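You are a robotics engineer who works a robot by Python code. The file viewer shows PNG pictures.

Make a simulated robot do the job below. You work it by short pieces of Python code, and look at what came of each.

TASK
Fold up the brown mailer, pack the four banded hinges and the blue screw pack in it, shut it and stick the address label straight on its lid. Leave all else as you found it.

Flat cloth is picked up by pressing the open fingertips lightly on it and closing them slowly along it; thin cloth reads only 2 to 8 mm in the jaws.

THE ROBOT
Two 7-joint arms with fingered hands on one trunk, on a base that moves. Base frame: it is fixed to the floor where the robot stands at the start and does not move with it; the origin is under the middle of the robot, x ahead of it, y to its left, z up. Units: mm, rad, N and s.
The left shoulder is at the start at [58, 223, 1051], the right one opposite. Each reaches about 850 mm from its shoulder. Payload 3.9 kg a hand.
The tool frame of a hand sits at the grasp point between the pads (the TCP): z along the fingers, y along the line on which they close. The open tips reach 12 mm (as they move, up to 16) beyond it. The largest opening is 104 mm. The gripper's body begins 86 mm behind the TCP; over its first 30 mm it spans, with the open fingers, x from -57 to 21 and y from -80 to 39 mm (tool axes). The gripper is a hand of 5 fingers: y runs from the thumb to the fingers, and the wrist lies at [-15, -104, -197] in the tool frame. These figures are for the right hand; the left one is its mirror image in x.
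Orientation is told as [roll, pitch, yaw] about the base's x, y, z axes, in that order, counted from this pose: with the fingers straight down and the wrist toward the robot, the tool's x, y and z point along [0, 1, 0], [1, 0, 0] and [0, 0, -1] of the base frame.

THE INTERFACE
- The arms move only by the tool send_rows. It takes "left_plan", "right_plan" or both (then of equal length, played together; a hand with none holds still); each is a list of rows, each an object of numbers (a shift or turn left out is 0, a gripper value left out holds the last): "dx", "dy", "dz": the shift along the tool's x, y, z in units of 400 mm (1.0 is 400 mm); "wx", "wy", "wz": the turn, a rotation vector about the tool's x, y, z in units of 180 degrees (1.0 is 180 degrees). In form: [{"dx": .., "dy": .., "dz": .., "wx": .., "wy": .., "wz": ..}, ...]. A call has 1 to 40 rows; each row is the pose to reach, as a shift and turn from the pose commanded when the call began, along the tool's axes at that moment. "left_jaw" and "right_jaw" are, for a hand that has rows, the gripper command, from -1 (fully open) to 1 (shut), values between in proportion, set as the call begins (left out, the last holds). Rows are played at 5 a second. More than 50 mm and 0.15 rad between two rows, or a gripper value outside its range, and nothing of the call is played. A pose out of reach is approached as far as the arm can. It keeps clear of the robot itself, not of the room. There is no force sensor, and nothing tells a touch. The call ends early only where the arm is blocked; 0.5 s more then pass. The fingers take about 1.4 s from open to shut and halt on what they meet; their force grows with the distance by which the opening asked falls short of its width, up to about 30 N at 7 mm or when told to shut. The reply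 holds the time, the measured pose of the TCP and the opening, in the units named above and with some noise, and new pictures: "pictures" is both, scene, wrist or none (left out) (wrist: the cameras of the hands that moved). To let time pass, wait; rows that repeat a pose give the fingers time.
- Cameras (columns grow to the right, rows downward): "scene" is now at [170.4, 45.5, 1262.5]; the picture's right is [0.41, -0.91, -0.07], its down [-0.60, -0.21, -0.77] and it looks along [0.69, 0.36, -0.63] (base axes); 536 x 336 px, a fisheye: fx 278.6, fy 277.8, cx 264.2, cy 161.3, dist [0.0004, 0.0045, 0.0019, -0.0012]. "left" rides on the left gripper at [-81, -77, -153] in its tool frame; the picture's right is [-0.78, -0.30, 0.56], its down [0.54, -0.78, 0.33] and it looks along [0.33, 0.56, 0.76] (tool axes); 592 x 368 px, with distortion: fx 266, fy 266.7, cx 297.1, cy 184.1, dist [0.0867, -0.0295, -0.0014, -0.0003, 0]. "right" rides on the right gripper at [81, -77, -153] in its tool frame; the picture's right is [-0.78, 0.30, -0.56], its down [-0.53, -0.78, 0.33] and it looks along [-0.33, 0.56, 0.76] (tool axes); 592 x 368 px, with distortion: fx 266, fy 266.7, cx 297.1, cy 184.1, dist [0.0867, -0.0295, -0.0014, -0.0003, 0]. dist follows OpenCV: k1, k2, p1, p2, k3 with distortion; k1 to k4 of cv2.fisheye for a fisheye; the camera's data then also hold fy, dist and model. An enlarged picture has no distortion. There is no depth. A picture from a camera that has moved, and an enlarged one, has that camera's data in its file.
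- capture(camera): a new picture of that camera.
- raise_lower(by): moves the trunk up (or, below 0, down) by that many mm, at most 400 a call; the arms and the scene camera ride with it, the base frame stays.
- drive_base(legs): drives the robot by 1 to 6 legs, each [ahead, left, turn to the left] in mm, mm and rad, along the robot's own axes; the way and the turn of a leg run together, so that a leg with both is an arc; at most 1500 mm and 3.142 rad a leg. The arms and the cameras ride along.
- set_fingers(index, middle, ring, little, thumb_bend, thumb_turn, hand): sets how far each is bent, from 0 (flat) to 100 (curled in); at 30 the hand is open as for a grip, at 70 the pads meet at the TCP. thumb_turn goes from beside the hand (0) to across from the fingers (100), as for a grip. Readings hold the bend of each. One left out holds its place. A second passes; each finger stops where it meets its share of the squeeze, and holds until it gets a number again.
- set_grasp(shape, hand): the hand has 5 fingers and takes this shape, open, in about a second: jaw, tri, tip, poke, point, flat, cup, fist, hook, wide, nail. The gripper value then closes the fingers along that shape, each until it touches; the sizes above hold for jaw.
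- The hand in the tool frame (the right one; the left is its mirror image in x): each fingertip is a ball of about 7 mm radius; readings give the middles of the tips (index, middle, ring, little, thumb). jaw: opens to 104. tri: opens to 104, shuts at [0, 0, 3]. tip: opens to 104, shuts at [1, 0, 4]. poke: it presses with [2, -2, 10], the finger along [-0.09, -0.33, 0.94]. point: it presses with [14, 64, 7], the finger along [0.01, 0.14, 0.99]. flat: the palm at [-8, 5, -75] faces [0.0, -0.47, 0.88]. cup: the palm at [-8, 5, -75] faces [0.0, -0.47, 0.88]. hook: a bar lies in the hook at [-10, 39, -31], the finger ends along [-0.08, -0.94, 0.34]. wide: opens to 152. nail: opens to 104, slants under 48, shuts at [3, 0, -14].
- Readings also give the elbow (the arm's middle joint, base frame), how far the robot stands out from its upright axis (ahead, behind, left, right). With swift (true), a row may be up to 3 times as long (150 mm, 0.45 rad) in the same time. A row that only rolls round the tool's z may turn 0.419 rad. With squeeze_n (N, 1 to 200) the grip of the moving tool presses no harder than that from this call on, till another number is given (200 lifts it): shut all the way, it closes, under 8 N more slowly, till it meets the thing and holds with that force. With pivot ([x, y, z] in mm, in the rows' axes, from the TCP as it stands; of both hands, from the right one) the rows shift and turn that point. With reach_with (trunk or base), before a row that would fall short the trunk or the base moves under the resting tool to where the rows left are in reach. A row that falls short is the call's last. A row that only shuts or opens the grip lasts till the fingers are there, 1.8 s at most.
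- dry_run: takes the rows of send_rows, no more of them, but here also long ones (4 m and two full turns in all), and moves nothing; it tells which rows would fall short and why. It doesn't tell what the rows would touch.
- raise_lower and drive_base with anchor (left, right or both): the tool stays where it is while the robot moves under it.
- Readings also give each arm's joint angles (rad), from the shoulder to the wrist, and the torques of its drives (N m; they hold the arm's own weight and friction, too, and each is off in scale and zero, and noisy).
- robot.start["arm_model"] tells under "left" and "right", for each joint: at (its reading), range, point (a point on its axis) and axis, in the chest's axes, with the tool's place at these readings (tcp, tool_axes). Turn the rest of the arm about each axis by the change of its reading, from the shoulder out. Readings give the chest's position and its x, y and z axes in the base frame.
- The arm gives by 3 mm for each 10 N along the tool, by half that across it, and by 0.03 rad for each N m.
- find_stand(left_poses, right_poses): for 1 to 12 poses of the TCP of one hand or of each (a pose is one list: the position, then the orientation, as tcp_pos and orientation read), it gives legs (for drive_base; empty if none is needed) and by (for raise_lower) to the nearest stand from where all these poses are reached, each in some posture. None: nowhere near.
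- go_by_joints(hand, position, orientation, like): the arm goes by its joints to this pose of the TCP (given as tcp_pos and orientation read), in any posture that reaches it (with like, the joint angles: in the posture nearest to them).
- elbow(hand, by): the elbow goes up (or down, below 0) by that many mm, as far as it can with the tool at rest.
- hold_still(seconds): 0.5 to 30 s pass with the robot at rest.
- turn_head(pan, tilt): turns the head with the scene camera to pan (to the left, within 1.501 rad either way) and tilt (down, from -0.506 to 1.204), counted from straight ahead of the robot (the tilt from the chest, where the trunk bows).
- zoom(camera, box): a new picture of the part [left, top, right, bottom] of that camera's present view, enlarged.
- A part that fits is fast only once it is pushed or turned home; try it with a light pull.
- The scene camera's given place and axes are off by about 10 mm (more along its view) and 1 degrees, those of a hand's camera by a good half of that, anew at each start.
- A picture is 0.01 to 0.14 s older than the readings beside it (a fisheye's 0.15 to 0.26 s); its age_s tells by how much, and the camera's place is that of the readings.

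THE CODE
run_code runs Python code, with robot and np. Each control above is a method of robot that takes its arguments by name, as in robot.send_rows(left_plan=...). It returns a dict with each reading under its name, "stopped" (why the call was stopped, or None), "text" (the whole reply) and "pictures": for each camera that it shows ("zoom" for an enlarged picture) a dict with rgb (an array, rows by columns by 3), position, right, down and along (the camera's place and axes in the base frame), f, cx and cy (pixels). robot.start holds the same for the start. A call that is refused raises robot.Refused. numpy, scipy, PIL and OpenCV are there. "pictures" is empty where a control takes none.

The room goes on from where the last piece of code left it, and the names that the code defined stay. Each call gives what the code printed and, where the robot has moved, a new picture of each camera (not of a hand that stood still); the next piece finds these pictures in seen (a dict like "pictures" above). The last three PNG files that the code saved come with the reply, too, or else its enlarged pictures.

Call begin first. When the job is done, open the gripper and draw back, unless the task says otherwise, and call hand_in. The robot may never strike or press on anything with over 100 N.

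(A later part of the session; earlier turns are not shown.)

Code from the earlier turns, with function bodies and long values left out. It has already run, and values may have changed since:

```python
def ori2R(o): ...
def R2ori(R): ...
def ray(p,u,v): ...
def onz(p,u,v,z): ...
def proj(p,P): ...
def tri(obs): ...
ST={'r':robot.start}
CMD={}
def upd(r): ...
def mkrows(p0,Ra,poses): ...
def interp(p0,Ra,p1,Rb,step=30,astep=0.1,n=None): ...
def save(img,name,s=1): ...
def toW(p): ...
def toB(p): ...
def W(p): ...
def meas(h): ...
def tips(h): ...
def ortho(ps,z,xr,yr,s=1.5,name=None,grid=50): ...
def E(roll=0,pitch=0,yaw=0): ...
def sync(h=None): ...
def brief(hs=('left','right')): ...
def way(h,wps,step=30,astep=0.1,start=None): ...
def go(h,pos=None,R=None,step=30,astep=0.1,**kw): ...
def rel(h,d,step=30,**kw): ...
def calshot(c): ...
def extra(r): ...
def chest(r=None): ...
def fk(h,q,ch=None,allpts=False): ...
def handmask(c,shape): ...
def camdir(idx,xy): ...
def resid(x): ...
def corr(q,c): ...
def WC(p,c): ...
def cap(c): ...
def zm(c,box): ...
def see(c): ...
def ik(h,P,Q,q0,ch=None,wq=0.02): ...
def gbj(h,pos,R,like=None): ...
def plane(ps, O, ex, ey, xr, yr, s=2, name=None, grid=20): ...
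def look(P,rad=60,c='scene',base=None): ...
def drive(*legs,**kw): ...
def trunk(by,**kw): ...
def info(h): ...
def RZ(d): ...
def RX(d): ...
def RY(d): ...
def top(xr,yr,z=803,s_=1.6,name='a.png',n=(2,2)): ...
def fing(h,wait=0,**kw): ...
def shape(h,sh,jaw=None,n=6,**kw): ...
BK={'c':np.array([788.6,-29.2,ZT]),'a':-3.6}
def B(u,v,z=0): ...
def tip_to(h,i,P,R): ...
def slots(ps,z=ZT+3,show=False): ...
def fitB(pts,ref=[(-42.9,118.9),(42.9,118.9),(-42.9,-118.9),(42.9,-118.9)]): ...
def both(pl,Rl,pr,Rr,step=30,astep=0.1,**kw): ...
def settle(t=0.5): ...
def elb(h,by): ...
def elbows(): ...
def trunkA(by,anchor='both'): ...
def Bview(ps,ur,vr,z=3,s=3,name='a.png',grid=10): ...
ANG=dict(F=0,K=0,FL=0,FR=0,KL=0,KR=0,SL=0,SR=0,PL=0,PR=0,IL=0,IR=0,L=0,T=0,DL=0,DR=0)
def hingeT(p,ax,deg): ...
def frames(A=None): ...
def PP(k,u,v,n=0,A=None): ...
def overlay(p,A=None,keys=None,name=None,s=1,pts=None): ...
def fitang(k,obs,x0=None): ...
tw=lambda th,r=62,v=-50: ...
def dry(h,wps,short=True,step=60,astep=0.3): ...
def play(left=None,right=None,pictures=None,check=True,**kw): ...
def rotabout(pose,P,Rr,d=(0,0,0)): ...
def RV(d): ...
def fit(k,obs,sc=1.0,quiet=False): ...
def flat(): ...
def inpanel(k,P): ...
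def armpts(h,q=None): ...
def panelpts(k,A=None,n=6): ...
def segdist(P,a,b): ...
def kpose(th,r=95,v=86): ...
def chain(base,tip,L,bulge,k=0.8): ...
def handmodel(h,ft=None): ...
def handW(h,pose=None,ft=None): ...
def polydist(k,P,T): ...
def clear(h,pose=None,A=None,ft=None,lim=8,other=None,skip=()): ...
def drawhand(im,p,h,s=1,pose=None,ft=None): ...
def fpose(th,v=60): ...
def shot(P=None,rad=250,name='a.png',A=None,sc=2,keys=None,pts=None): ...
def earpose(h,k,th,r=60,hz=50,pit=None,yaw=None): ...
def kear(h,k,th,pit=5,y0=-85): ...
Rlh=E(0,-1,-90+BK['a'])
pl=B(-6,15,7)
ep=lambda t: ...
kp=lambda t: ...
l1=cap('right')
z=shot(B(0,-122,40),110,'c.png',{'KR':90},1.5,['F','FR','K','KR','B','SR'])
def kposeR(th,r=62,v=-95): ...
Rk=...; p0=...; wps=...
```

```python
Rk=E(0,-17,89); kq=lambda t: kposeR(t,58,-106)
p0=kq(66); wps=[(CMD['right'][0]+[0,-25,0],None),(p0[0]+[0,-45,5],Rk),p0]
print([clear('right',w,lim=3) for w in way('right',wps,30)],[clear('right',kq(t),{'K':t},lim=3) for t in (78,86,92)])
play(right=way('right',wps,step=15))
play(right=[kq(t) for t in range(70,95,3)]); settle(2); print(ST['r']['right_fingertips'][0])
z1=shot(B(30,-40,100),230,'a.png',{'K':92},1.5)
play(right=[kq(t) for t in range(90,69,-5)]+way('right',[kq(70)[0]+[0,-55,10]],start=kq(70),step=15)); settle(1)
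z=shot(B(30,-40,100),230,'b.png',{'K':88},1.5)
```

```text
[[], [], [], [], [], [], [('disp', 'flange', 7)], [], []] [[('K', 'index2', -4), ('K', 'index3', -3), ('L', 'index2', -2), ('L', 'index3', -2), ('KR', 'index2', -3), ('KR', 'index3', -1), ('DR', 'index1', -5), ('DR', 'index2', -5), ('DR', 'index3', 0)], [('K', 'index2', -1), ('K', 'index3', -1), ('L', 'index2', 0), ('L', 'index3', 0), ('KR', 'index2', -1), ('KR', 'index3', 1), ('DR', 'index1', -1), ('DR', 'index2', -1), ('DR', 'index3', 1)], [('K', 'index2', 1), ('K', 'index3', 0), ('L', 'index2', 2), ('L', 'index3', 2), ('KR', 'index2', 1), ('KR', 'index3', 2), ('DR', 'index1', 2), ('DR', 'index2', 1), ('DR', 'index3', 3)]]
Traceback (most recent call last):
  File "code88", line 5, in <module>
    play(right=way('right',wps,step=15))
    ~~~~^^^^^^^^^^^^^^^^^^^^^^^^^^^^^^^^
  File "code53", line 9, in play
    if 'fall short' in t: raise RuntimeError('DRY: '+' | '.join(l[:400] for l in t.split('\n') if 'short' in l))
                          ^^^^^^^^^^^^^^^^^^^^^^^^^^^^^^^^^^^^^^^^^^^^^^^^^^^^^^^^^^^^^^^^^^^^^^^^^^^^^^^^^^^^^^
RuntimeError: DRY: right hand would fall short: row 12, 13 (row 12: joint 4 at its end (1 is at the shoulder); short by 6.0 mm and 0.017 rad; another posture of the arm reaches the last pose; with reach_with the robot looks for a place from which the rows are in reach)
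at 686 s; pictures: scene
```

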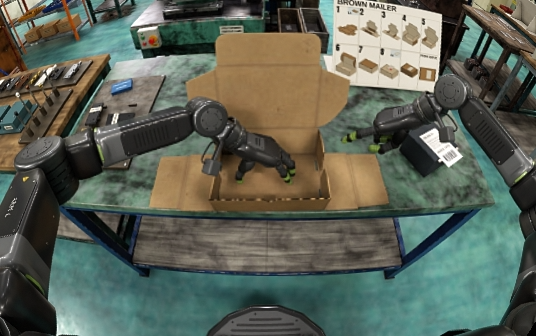

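```python
print(ST['r']['right_joint angles'])
for pit,yaw in [(-14,86),(-12,84),(-12,80),(-10,88)]:
    Rk=E(0,pit,yaw); kq=lambda t: kposeR(t,54,-108)
    p0=kq(68); wps=[(CMD['right'][0]+[0,-5,0],None),(p0[0]+[0,-35,0],Rk),p0]
    t=dry('right',wps+[kq(93)],step=15,astep=0.1); print(pit,yaw,t[:120])
    if 'every' in t: break
print([clear('right',w,lim=3) for w in way('right',wps,30)],[clear('right',kq(t),{'K':t},lim=0) for t in (78,86,92)])
if 'every' in t:
    play(right=way('right',wps,step=15))
    play(right=[kq(t) for t in range(70,95,3)]); settle(2); print(ST['r']['right_fingertips'][0])
    z1=shot(B(30,-40,100),230,'a.png',{'K':92},1.5)
    play(right=[kq(t) for t in range(90,69,-5)]+way('right',[kq(70)[0]+[0,-40,0]],start=kq(70),step=15)); settle(1)
    z=shot(B(30,-40,100),230,'b.png',{'K':88},1.5)
```

```text
[0.991, 0.99, -0.897, 1.599, 1.618, -1.285, -0.749]
-14 86 [16] every row is in reach
[[], [], [], [], [], [], [], [('K', 'index2', 3), ('KR', 'index2', 3), ('DR', 'index1', 2), ('DR', 'index2', 2)]] [[('K', 'index2', -5), ('K', 'index3', -4), ('KR', 'index2', -5), ('KR', 'index3', -2), ('DR', 'index1', -5), ('DR', 'index2', -5)], [('K', 'index2', -2), ('K', 'index3', -2), ('KR', 'index2', -2), ('KR', 'index3', 0), ('DR', 'index1', -2), ('DR', 'index2', -2)], []]
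[11.4, 96.8, -24.6]
at 704 s; pictures: scene, right, a.png, b.png
```

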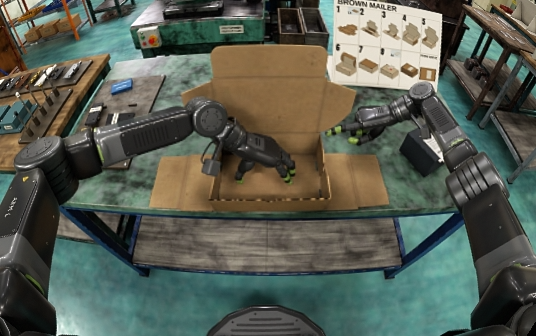

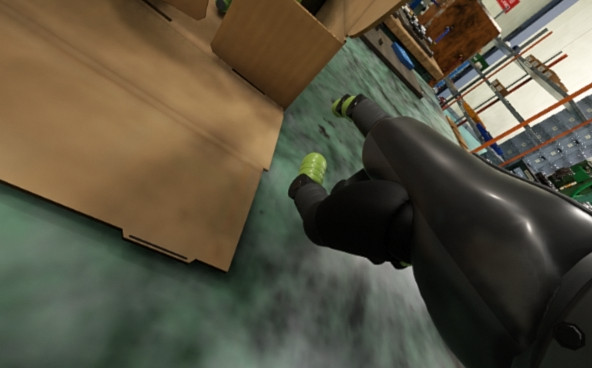

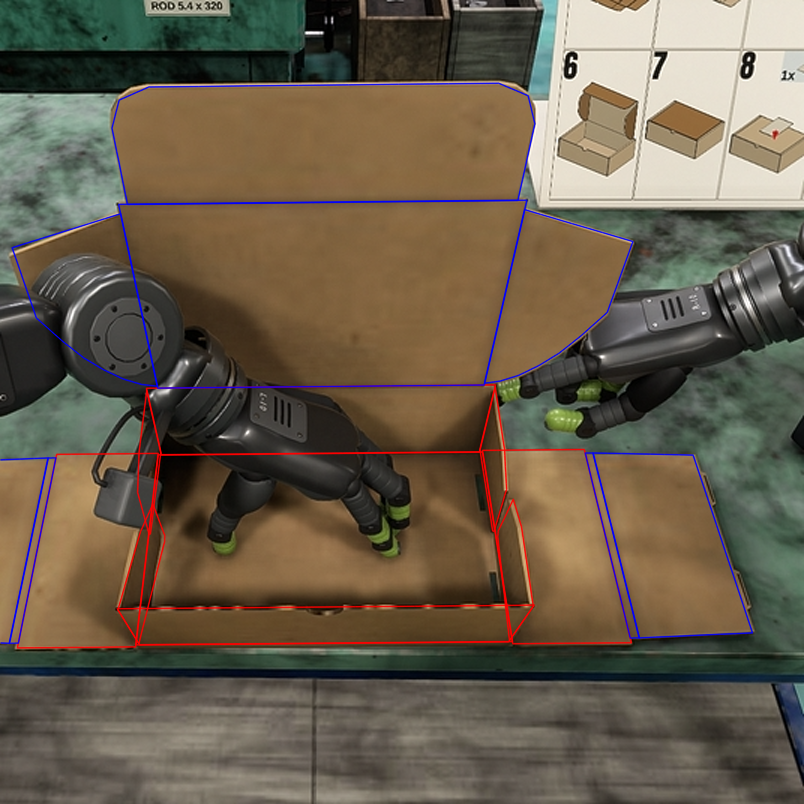

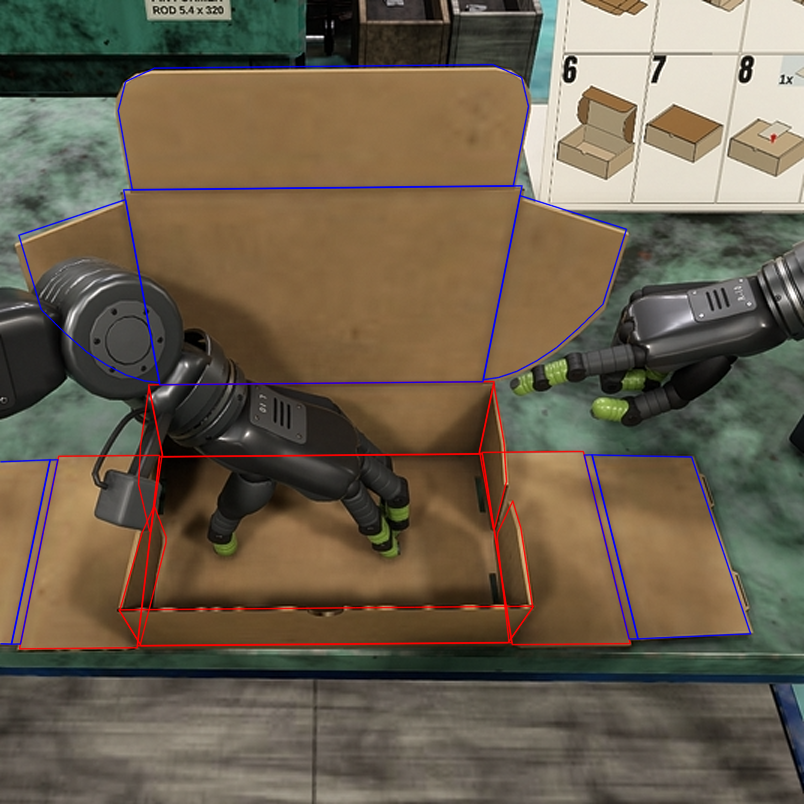

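```python
ANG['K']=88
wps=[(CMD['right'][0]+[-70,-5,12],E(0,0,75)),([440,-290,930],E(0,15,55))]
print([clear('right',w,lim=3) for w in way('right',wps,30)])
play(right=way('right',wps,step=18))
go('left',B(-14,15,26),step=6); settle()
zz=look(B(-30,110,40),70,'left'); overlay(zz,None,['F','FL','KL','B'],'a.png',1.5)
tp=inpanel('B',tips('left')[4]); print(tp)
print(clear('left',(CMD['left'][0]+RZ(BK['a'])@np.array([0,113.5-tp[1],0]),CMD['left'][1]),{'FL':90},lim=5))
```

```text
[[], [], [], [], [], [], [], [], []]
[-13.442  73.333  21.81 ]
[('FL', 'thumb1', -4), ('FL', 'thumb2', -7), ('FL', 'thumb3', -7)]
at 712 s; pictures: scene, right, left, a.png
```

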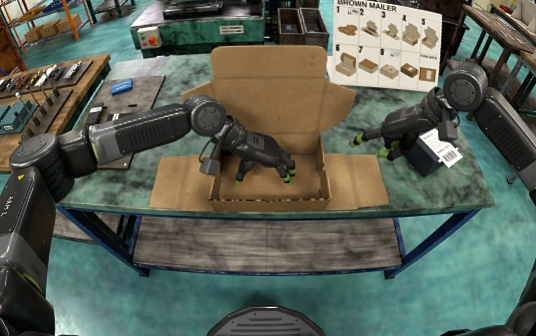

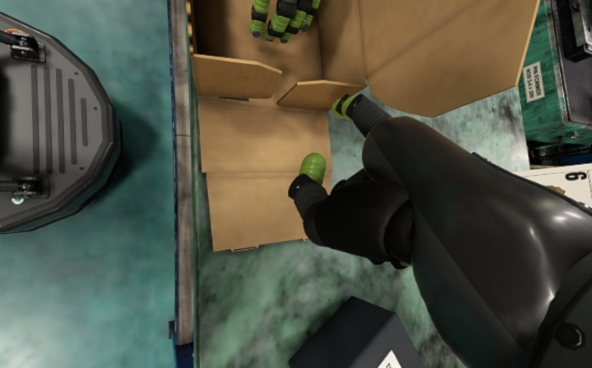

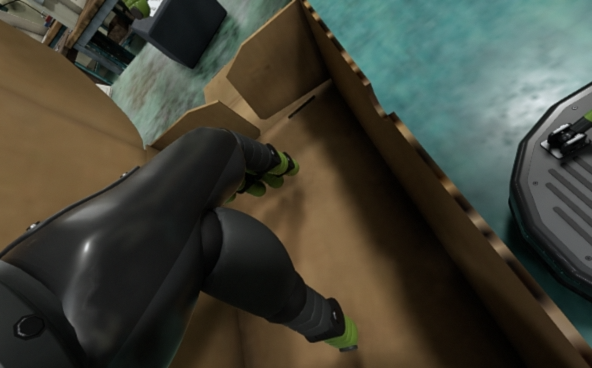

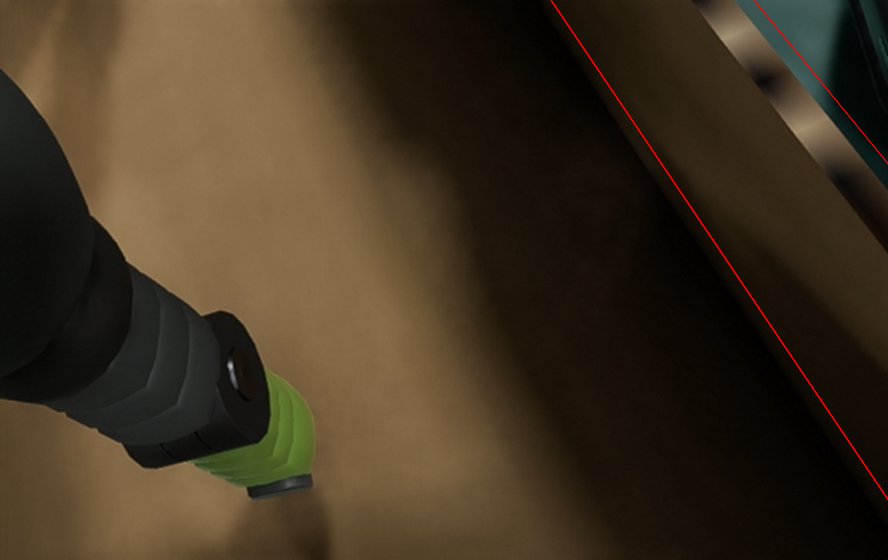

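```python
import inspect
def handmodel(h,ft=None):
    ft=np.array(ft if ft is not None else ST['r'][h+'_fingertips'],float).copy()
    if h=='left': ft[:,0]*=-1
    S=[]
    def seg(a,b,ra,rb,n,name):
        for t in np.linspace(0,1,n): S.append((np.array(a)*(1-t)+np.array(b)*t,ra*(1-t)+rb*t,name))
    MC=[(9,30,-77),(-10,34,-77),(-27,29,-80),(-44,18,-85)]
    for i,nm in enumerate(['index','middle','ring','little']):
        d=ft[i]-np.array(MC[i]); J=chain(MC[i],ft[i],[(46,25,16.5),(47,27,18),(47,27,18),(42,24,18)][i],(0,d[2],-d[1]))
        seg(J[0],J[1],10,8.5,5,nm+'1'); seg(J[1],J[2],8.5,8,4,nm+'2'); seg(J[2],J[3],8,7.3,4,nm+'3')
    d=ft[4]-np.array((5,-30,-92)); J=chain((5,-30,-92),ft[4],(46,35,18.5),(0.15,-d[2],d[1]) if ft[4][0]<60 else (0,-1,0),k=1.2)
    seg(J[0],J[1],13,12,5,'thumb1'); seg(J[1],J[2],10,9,5,'thumb2'); seg(J[2],J[3],9,8,4,'thumb3')
    for x0,x1,y0 in ((7,2,22),(-11,-10,25),(-27,-22,20),(-43,-32,10)): seg((x0,y0,-82),(x1,-45,-114),13,17,7,'palm')
    seg((-15,-62,-138),(-15,-82,-166),35,37,3,'flange'); S.append((np.array((-15,-104,-197.)),58,'wrist'))
    S.append((np.array((86,-85,-165.)),27,'camera')); seg((20,-88,-172),(75,-85,-165),10,10,4,'camarm')
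    P=np.array([s[0] for s in S]); 
    if h=='left': P[:,0]*=-1
    return P,np.array([s[1] for s in S]),[s[2] for s in S]
play(left=way('left',[B(-14,15,130),(B(-30,200,150),E(0,0,-70))],step=20)); settle()
z=shot(B(0,0,40),190,'a.png',sc=2.2,keys=['B','F','K','FL','FR','KL','KR'])
zz=look(B(-20,122,40),75,'left'); zz['sc']=1.5; overlay(zz,None,['F','FL','KL','K','B'],'b.png',1.5)
```

```text
at 716 s; pictures: scene, left, a.png, b.png
```

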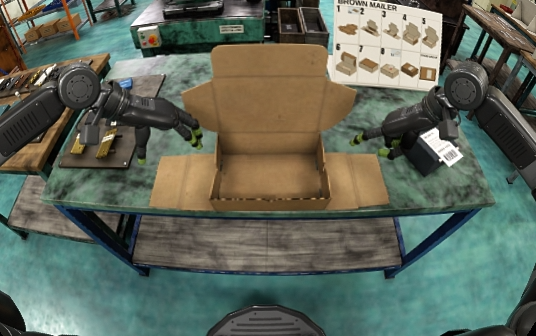

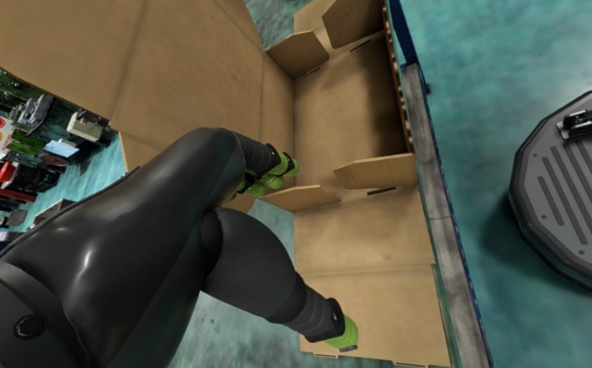

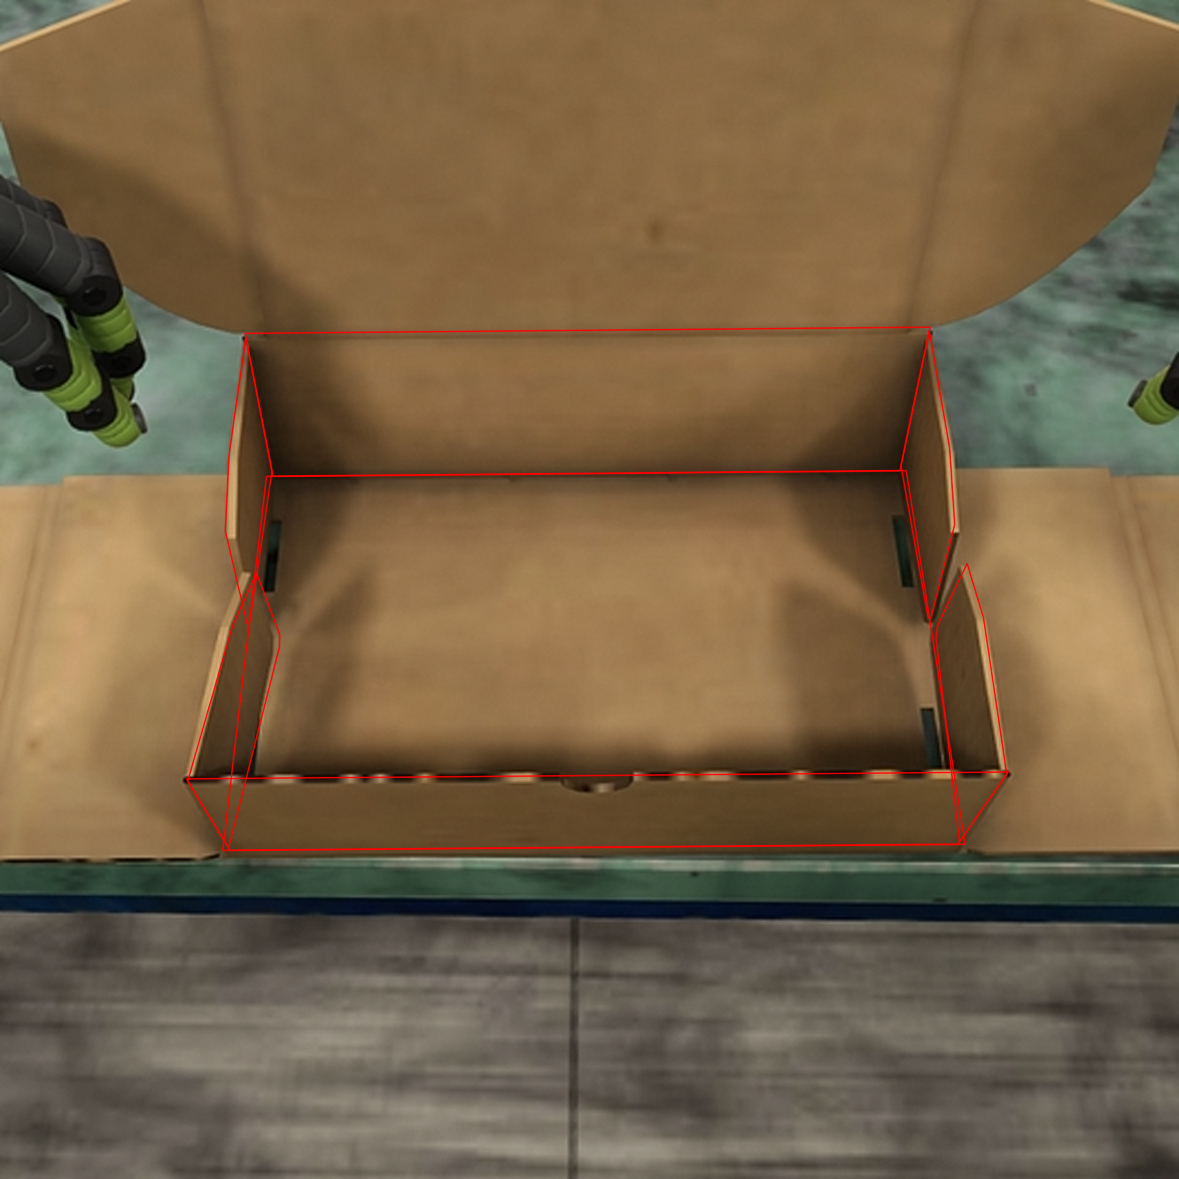

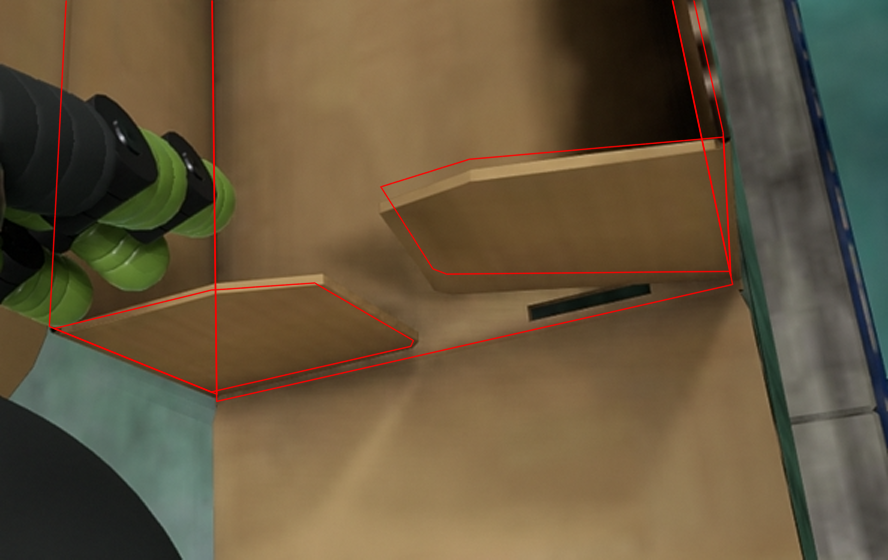

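```python
ANG['FL']=97; ANG['KL']=91
def thumbpose(v): return (tip_to('left',4,B(-24,v,30),Rlh),Rlh)
print(clear('left',thumbpose(112.5),{'FL':90},lim=5))
play(left=way('left',[(thumbpose(85)[0]+[0,0,110],Rlh),thumbpose(85)],step=20)); go('left',*thumbpose(114),step=3); settle()
go('left',*thumbpose(90),step=6); play(left=way('left',[CMD['left'][0]+[0,0,110],(B(-50,280,160),E(0,0,-70))],step=20))
Rq=RY(10)@E(0,45,90)
qp=lambda u,z=14: (tip_to('right',0,B(u,0,z),Rq),Rq)
print(clear('right',qp(-70),lim=6), dry('right',[qp(-45,130),qp(-45),qp(-108)]))
```

```text
[('FL', 'thumb1', 5), ('FL', 'thumb2', -1), ('FL', 'thumb3', -1)]
[('B', 'index3', 4), ('F', 'index3', 5)] [8] every row is in reach
at 729 s; pictures: scene, left
```

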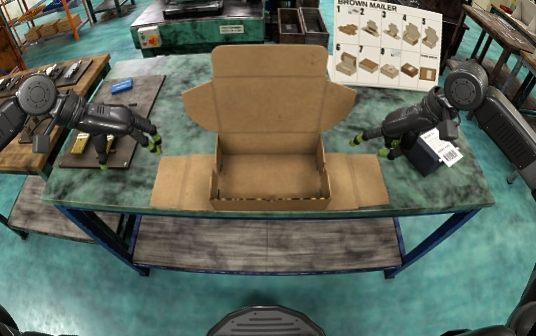

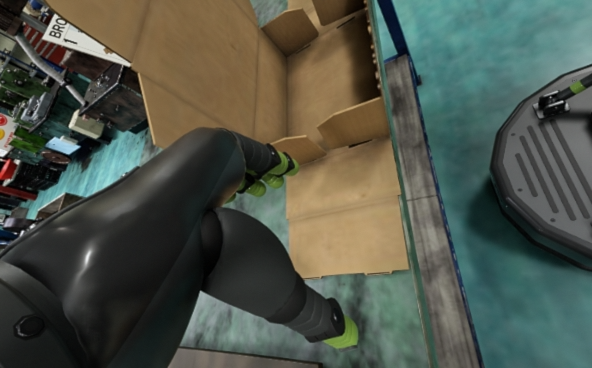

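```python
ANG['FL']=90
print([clear('right',w,lim=5) for w in way('right',[qp(-55,130),qp(-55)],30)])
play(right=way('right',[qp(-55,130),qp(-55)],step=20)); go('right',*qp(-107),step=4); settle()
go('right',*qp(-92),step=5); play(right=way('right',[qp(-92,130),([400,-290,950],E(0,10,55))],step=20)); settle()
BK['c']=BK['c']+[-33,0,0]
z=shot(B(0,0,40),280,'a.png',sc=2.2)
```

```text
[[], [], [], [], [], [], [], [], [], [], [], [], [('B', 'index3', 4)]]
at 744 s; pictures: scene, right, a.png
```

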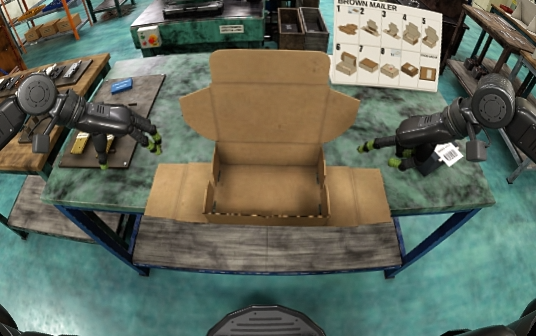

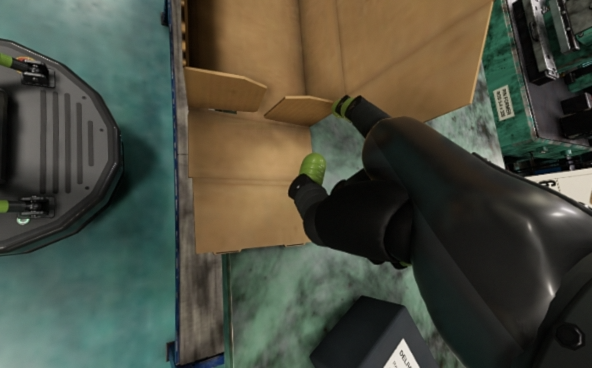

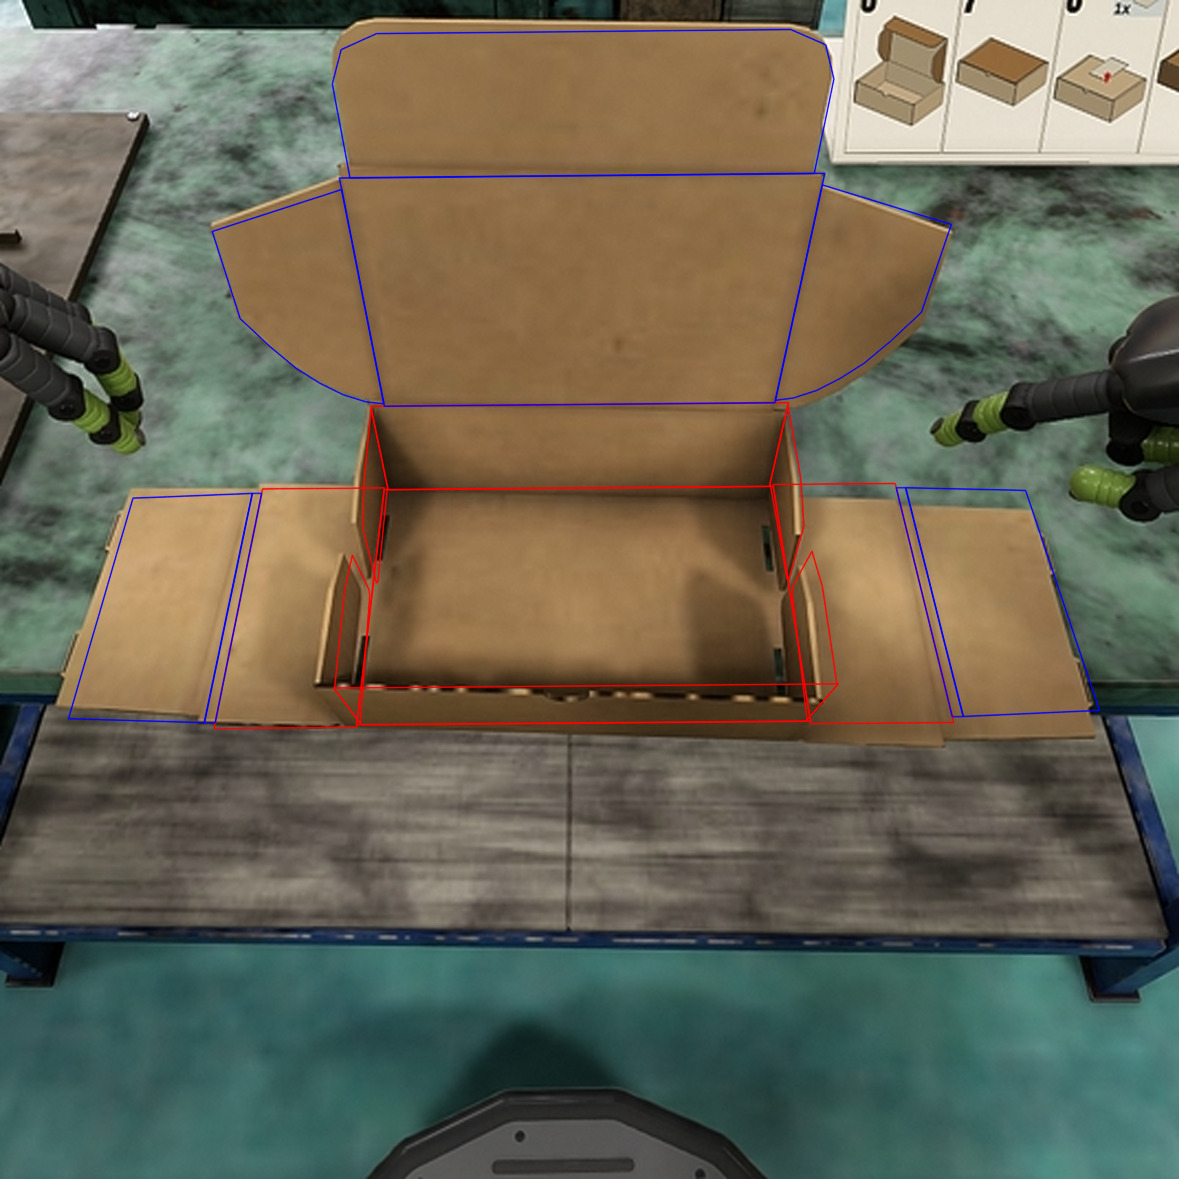

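```python
fit(['x','y','a','F','K','L'],[(z,768,548,'B',43,-119,1.5),(z,130,489,'IL',76,285.5,1.5),(z,1029,510,'IR',76,-285.5,1.5),(z,56,705,'IL',-76,285.5,1.5),(z,1096,736,'IR',-76,-285.5,1.5),(z,316,685,'F',-159,122.5),(z,820,700,'F',-159,-122.5),(z,211,225,'DL',287,182.5),(z,952,230,'DR',287,-182.5),(z,373,404,'K',159,122.5),(z,785,408,'K',159,-122.5)])
both(CMD['left'][0]+[30,0,20],CMD['left'][1],CMD['right'][0]+[20,0,20],CMD['right'][1])
drive([-75,0,0]); elbows()
def spose(h,al,r=66):
    s=1 if h=='left' else -1; k='SL' if s>0 else 'SR'
    R=E(0,np.interp(al,[0,30,90],[-35,-33,-15]),-s*np.interp(al,[0,45,90],[22,28,50])+BK['a'])
    return (tip_to(h,0,PP(k,np.interp(al,[0,30,90],[-68,-64,-45]),s*(125+r),-9.3,{k:al}),R),R)
for al in (-8,0,20,45,70,90): print(al,clear('right',spose('right',al),{'SR':max(al,0)},lim=5))
p0=spose('right',-8); wps=[(p0[0]+[-20,0,120],p0[1]),p0[0]+[-40,0,50],p0[0]+[-40,0,0],p0]
print([clear('right',w,lim=5) for w in way('right',wps,30)])
print(dry('right',wps+[spose('right',a) for a in (20,45,70,92)],step=20,astep=0.1))
Rlh=E(0,-1,-90+BK['a']); pl=B(-8,10,7); print(clear('left',(pl,Rlh),other=(spose('right',90),None)),dry('left',[(pl+[0,0,140],Rlh),pl]))
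```

```text
{'x': 446.4, 'y': -22.8, 'a': -2.6, 'F': 79.3, 'K': 84.8, 'L': 3.3} res [-0.1 -0.6  0.5 -0.   0.2 -0.4  0.1  1.  -0.7  0.1 -0.   0.2  1.1 -0.3  0.5 -1.4 -0.5  1.7 -2.  -1.3  0.7  0.8]
robot at [-56.316 -11.105] 0.008000000000000007
elbows [ 106.  509. 1153.] [  82. -542. 1154.]
-8 [('SR', 'index2', 1), ('SR', 'index3', 1), ('PR', 'index2', 4), ('PR', 'index3', 4)]
0 [('SR', 'index2', -8), ('SR', 'index3', -8), ('PR', 'index2', -2), ('PR', 'index3', -2), ('IR', 'index2', 3), ('IR', 'index3', 3)]
20 [('SR', 'index2', -6), ('SR', 'index3', -6), ('PR', 'index2', -4), ('PR', 'index3', -4), ('IR', 'index2', -1), ('IR', 'index3', 1)]
45 [('SR', 'index2', -2), ('SR', 'index3', -2), ('PR', 'index2', -2), ('PR', 'index3', -2), ('IR', 'index2', -1), ('IR', 'index3', 1)]
70 [('SR', 'index2', 4), ('SR', 'index3', 0), ('PR', 'index2', 4), ('PR', 'index3', 3), ('IR', 'index2', 5), ('IR', 'index3', 5)]
90 [('FR', 'index3', 3), ('SR', 'index3', 0)]
[[], [], [], [], [], [], [], [], [], [], [], [], [], [], [], [], [('SR', 'index2', 1), ('SR', 'index3', 1), ('PR', 'index2', 4), ('PR', 'index3', 4)]]
[29] every row is in reach
[('B', 'index3', -6), ('B', 'middle3', -6), ('B', 'ring3', -3), ('B', 'thumb3', -7), ('table', 'thumb3', -4)] [8] every row is in reach
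at 748 s; pictures: scene, right, left
```

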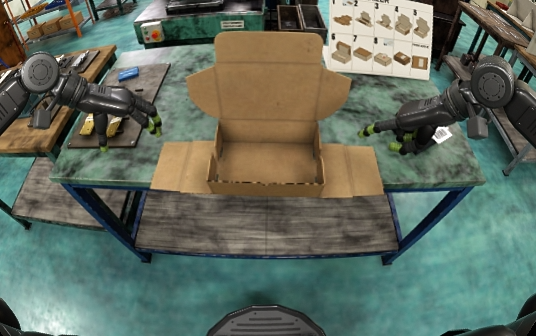

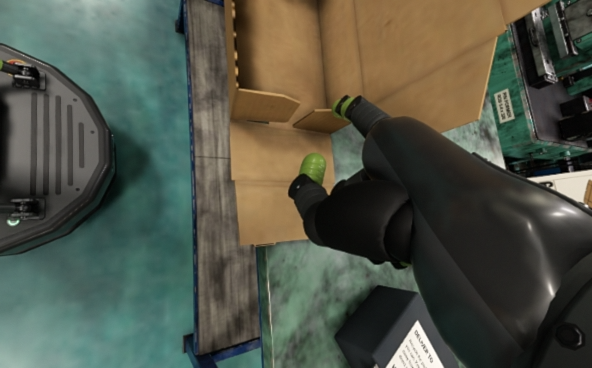

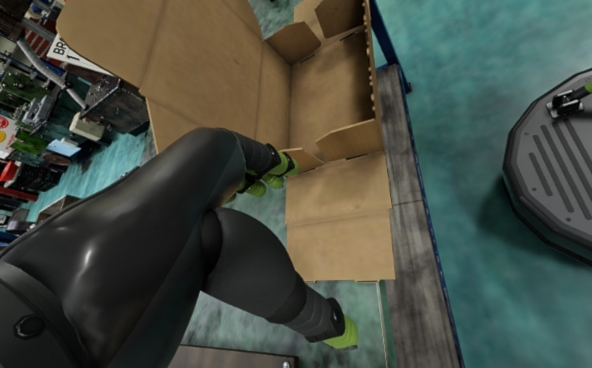

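```python
ANG.update(K=87.5,L=0.5)
play(left=way('left',[(pl+[-10,60,140],Rlh),pl+[0,0,140],pl+[0,0,12]])); go('left',pl,step=4); settle(); info('left')
Rf=E(0,-20,25)
fq=lambda t: (tip_to('right',0,PP('F',-81-62,-50,-9,{'F':t}),Rf),Rf)
print([clear('right',w,lim=5) for w in way('right',[(fq(60)[0]+[-10,-120,60],Rf),fq(60)],30)])
play(right=way('right',[(fq(60)[0]+[-10,-120,60],Rf),fq(60)],step=25))
play(right=[fq(t) for t in range(64,95,3)]); settle(2)
z1=shot(B(-40,-30,40),200,'a.png',{'F':91},1.5)
play(right=[fq(t) for t in range(88,55,-6)]); settle()
z=shot(B(-40,-30,40),200,'b.png',{'F':87},1.5)
```

```text
left cmd [438.8 -12.4 806.5] err [ 0.6 -0.1  5.9] tipz [11.1 11.6 13.7 34.2  9.8] tq [9.41, -1.31, 3.99, 0.48, -0.58, 0.08, -0.06]
[[], [], [], [], [], [], [], [], [], [], [], [], []]
Traceback (most recent call last):
  File "code95", line 7, in <module>
    play(right=way('right',[(fq(60)[0]+[-10,-120,60],Rf),fq(60)],step=25))
    ~~~~^^^^^^^^^^^^^^^^^^^^^^^^^^^^^^^^^^^^^^^^^^^^^^^^^^^^^^^^^^^^^^^^^^
  File "code53", line 9, in play
    if 'fall short' in t: raise RuntimeError('DRY: '+' | '.join(l[:400] for l in t.split('\n') if 'short' in l))
                          ^^^^^^^^^^^^^^^^^^^^^^^^^^^^^^^^^^^^^^^^^^^^^^^^^^^^^^^^^^^^^^^^^^^^^^^^^^^^^^^^^^^^^^
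RuntimeError: DRY: right hand would fall short: row 7, 8, 9, 10, 11, 12 (row 7: joint 4 at its end (1 is at the shoulder); short by 18.0 mm and 0.087 rad; another posture of the arm reaches the last pose; with reach_with the robot looks for a place from which the rows are in reach)
at 754 s; pictures: scene, left
```

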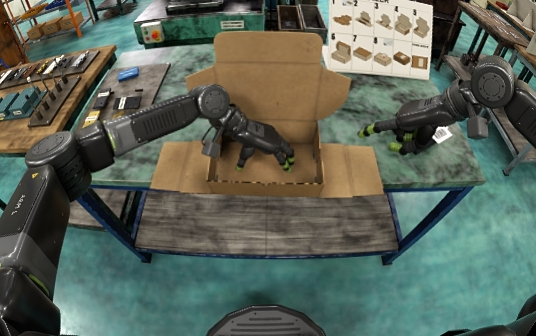

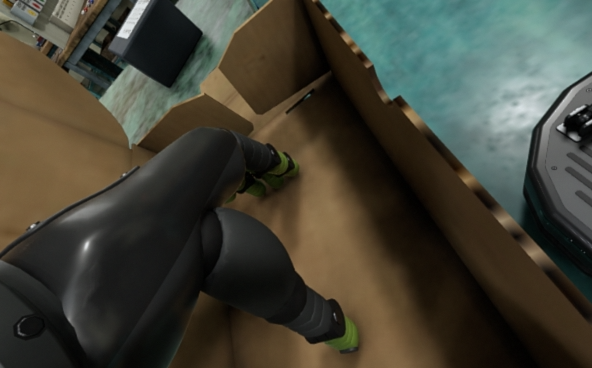

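```python
Rf=E(0,12,30)
fq=lambda t: (tip_to('right',0,PP('F',-81-62,-50,-9,{'F':t}),Rf),Rf)
wps=[(fq(66)[0]+[0,-120,70],Rf),fq(66)]
print([clear('right',w,lim=5) for w in way('right',wps,30)],clear('right',fq(92),{'F':92}))
play(right=way('right',wps,step=25))
play(right=[fq(t) for t in range(69,95,3)]); settle(2)
z1=shot(B(-40,-30,40),200,'a.png',{'F':91},1.5)
play(right=[fq(t) for t in range(88,62,-6)]); settle()
z=shot(B(-40,-30,40),200,'b.png',{'F':87},1.5)
```

```text
[[], [], [], [], [], [], [], [], [], []] [('F', 'index2', 3), ('F', 'index3', 0)]
at 767 s; pictures: scene, right, left, a.png, b.png
```

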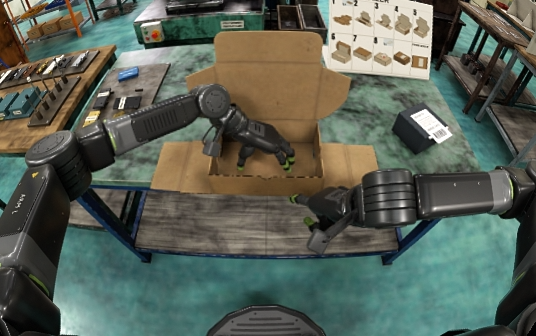

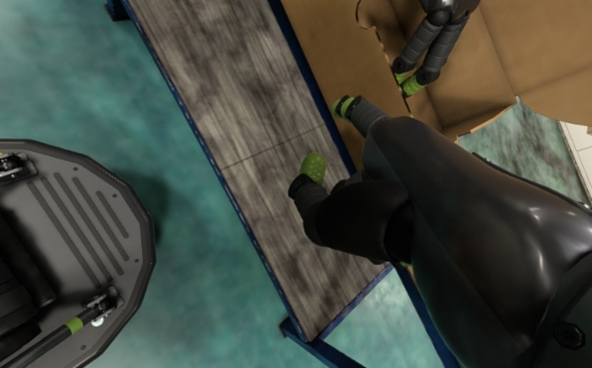

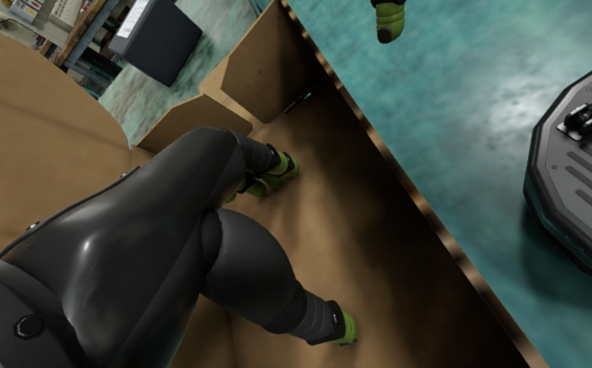

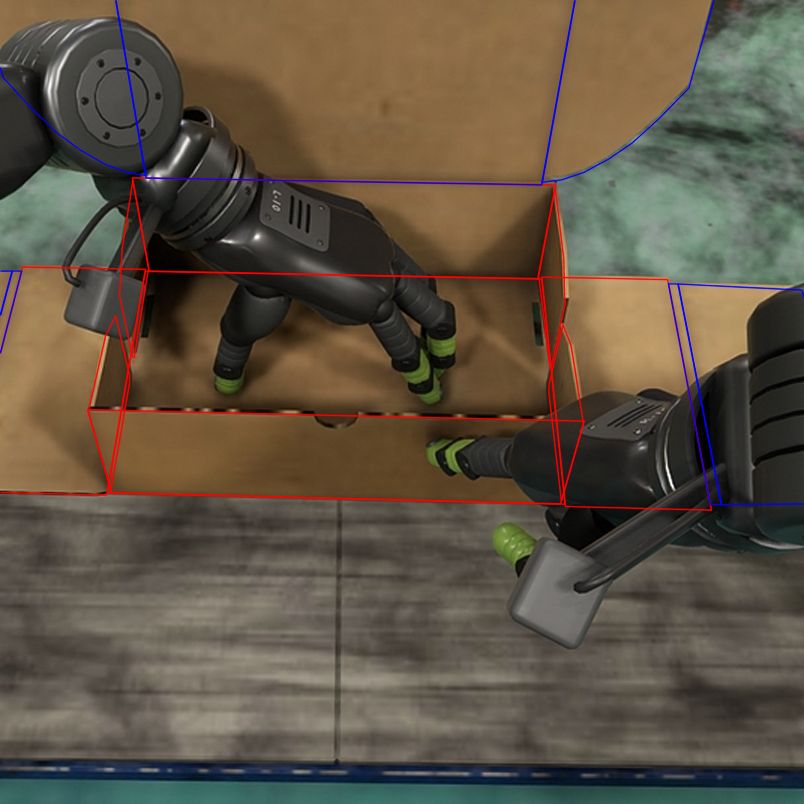

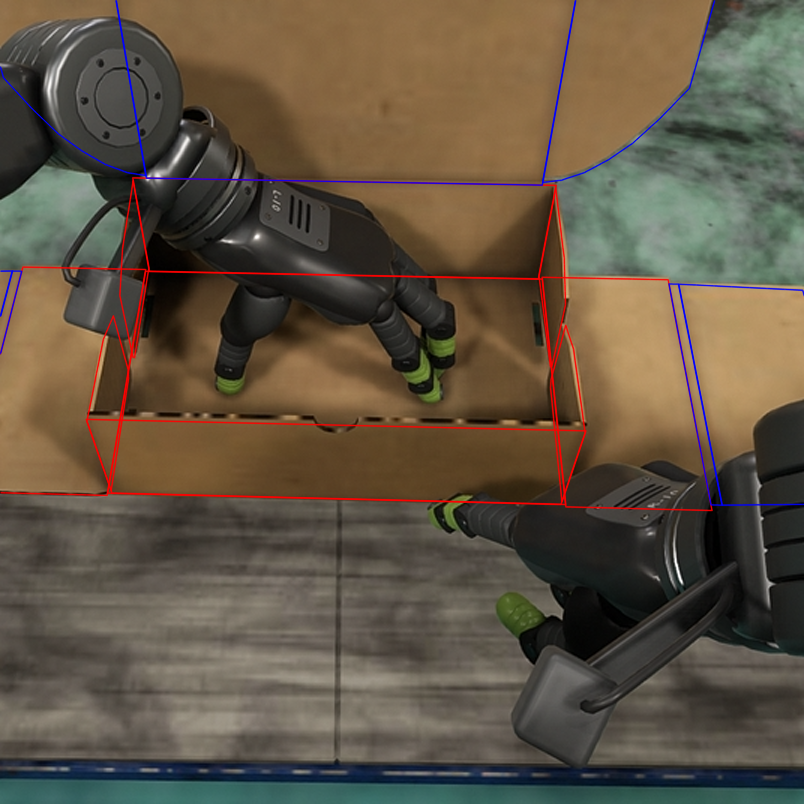

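```python
ANG['F']=89
p0=spose('right',-13); wps=[(CMD['right'][0]+[10,-90,-10],E(0,-5,28)),(p0[0]+[-35,0,35],p0[1]),p0[0]+[-35,0,0],p0]
print([clear('right',w,lim=5) for w in way('right',wps,20)])
play(right=way('right',wps,step=18)); elbows()
play(right=[spose('right',a) for a in range(-10,51,4)]); settle(); info('left'); info('right')
z=shot(B(0,-130,40),170,'a.png',{'SR':50},1.5,pts=tips('right')[:1])
```

```text
[[], [], [], [], [], [], [], [], [], [], [], [], [], [], []]
elbows [ 261.  320. 1063.] [  39. -517. 1014.]
left cmd [438.8 -12.4 806.5] err [ 0.8 -2.2  5.6] tipz [10.5 10.5 13.1 33.7  9.7] tq [9.04, -0.64, 3.34, 0.45, -0.44, -0.35, 0.0]
right cmd [ 320.8 -240.3  779.7] err [-0.2 -0.4 -0.4] tipz [43.6 27.5 31.3 34.1 18.9] tq [7.6, 6.35, 5.29, 4.13, -0.73, -0.06, -0.15]
at 779 s; pictures: scene, right, a.png
```

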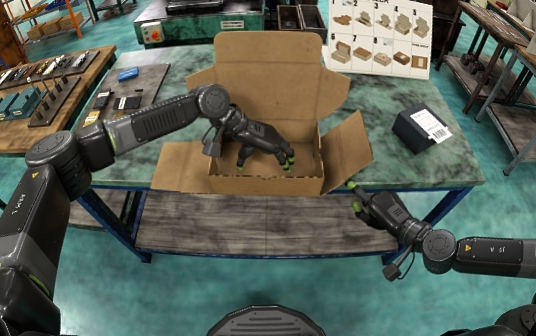

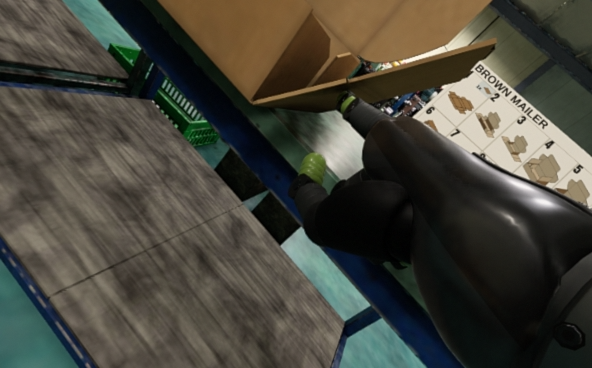

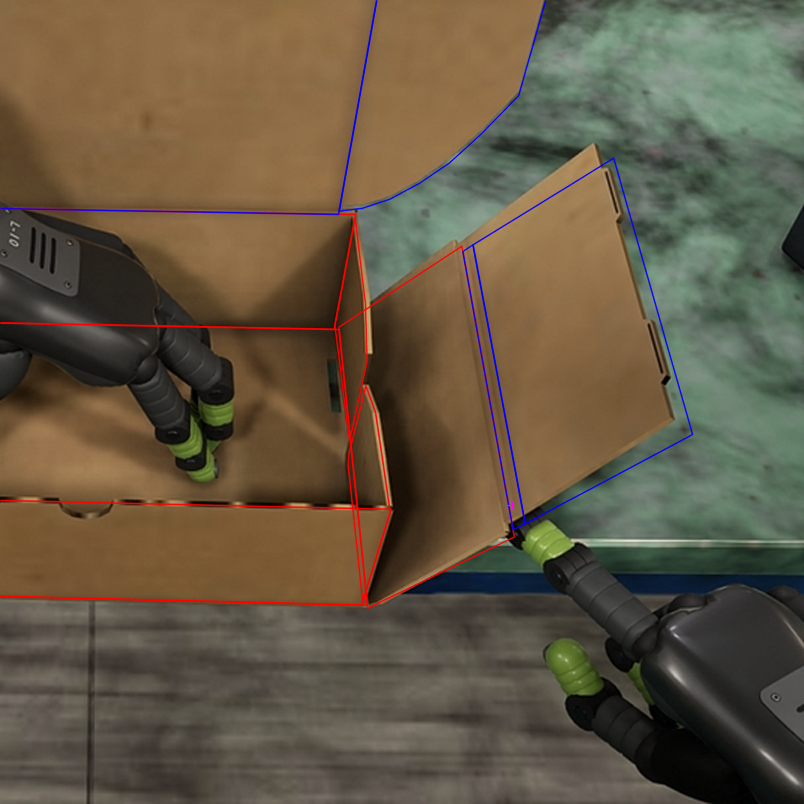

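```python
play(right=[spose('right',a) for a in range(53,93,3)]); settle(1.5); info('left'); info('right'); print(ST['r']['right_fingertips'][0])
z=shot(B(0,-100,70),150,'a.png',{'SR':90},1.8,pts=tips('right')[:1])
l=cap('left'); overlay(l,{'SR':90},['SR','IR','B','F'],'b.png',1.5)
```

```text
left cmd [438.8 -12.4 806.5] err [-0.3 -1.5  6.1] tipz [11.3 10.6 13.8 34.4 10.4] tq [8.95, -2.1, 3.8, 0.48, -0.35, 0.3, 0.09]
right cmd [ 341.  -217.9  820.4] err [-0.6 -3.  -2.1] tipz [65.7 72.2 77.3 80.1 54. ] tq [10.94, -3.69, 7.24, 3.17, -0.29, 1.69, -0.15]
[9.3, 94.4, -23.0]
at 788 s; pictures: scene, right, a.png, b.png
```

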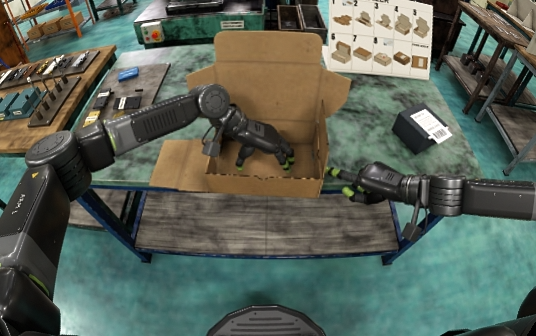

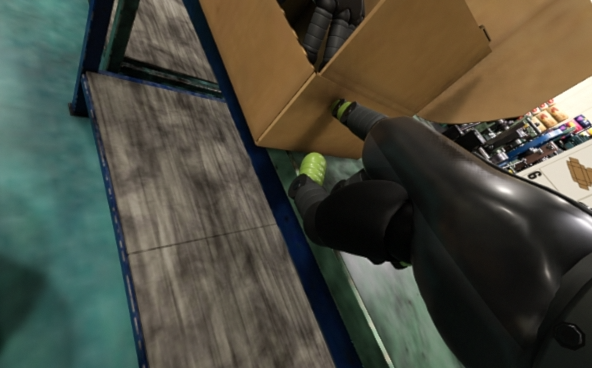

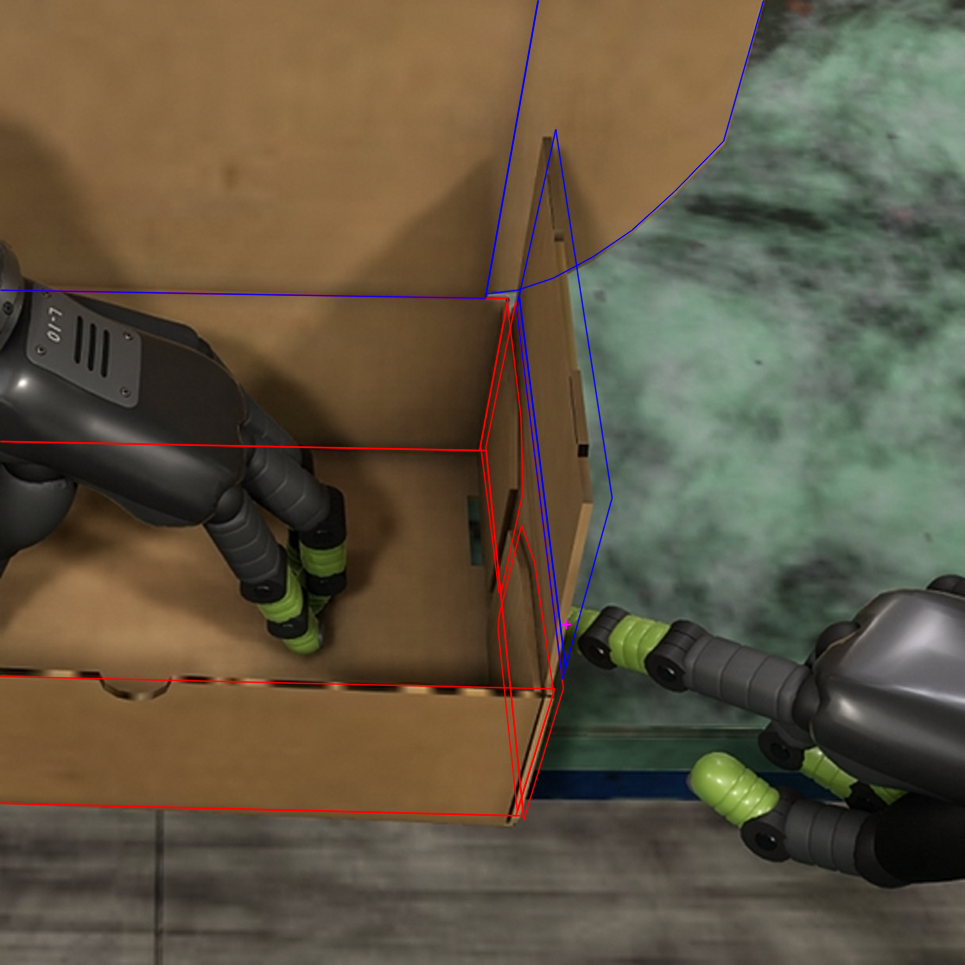

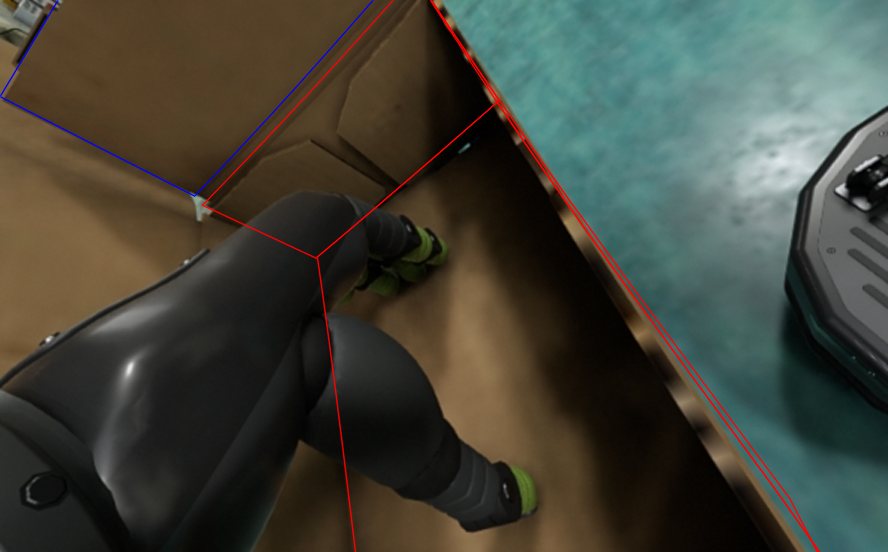

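```python
play(right=[spose('right',a) for a in range(86,44,-6)]); 
wps=[CMD['right'][0]+[-30,-60,0],([380,-340,960],E(0,0,70))]
print([clear('right',w,{'SR':56},lim=5) for w in way('right',wps,30)])
play(right=way('right',wps,step=20))
shape('right','jaw',-0.23,n=3)
rel('left',[0,0,22],step=6); play(left=[CMD['left']]*3,left_jaw=-0.3); print(ST['r']['left_fingertips'])
go('left',B(-8,48,30),step=12); settle()
z=shot(B(0,-60,60),230,'a.png',{'SR':56},2)
```

```text
[[], [], [], [], [], [], [], [('IR', 'index3', 3)], [('IR', 'index3', 0)], [], [], []]
right jaw [45.0, 45.0, 45.0, 45.0, 45.0, 99.0] [[5.5, 38.6, 3.6], [-10.8, 39.3, 3.9], [-27.3, 40.6, 0.1], [-42.0, 41.4, -12.5], [0.6, -40.1, 3.0]] 64.4
[[-5.9, 40.1, 3.7], [11.2, 40.7, 3.7], [27.1, 41.9, -0.5], [42.6, 43.2, -13.3], [0.4, -41.0, 2.9]]
at 806 s; pictures: scene, right, left, a.png
```

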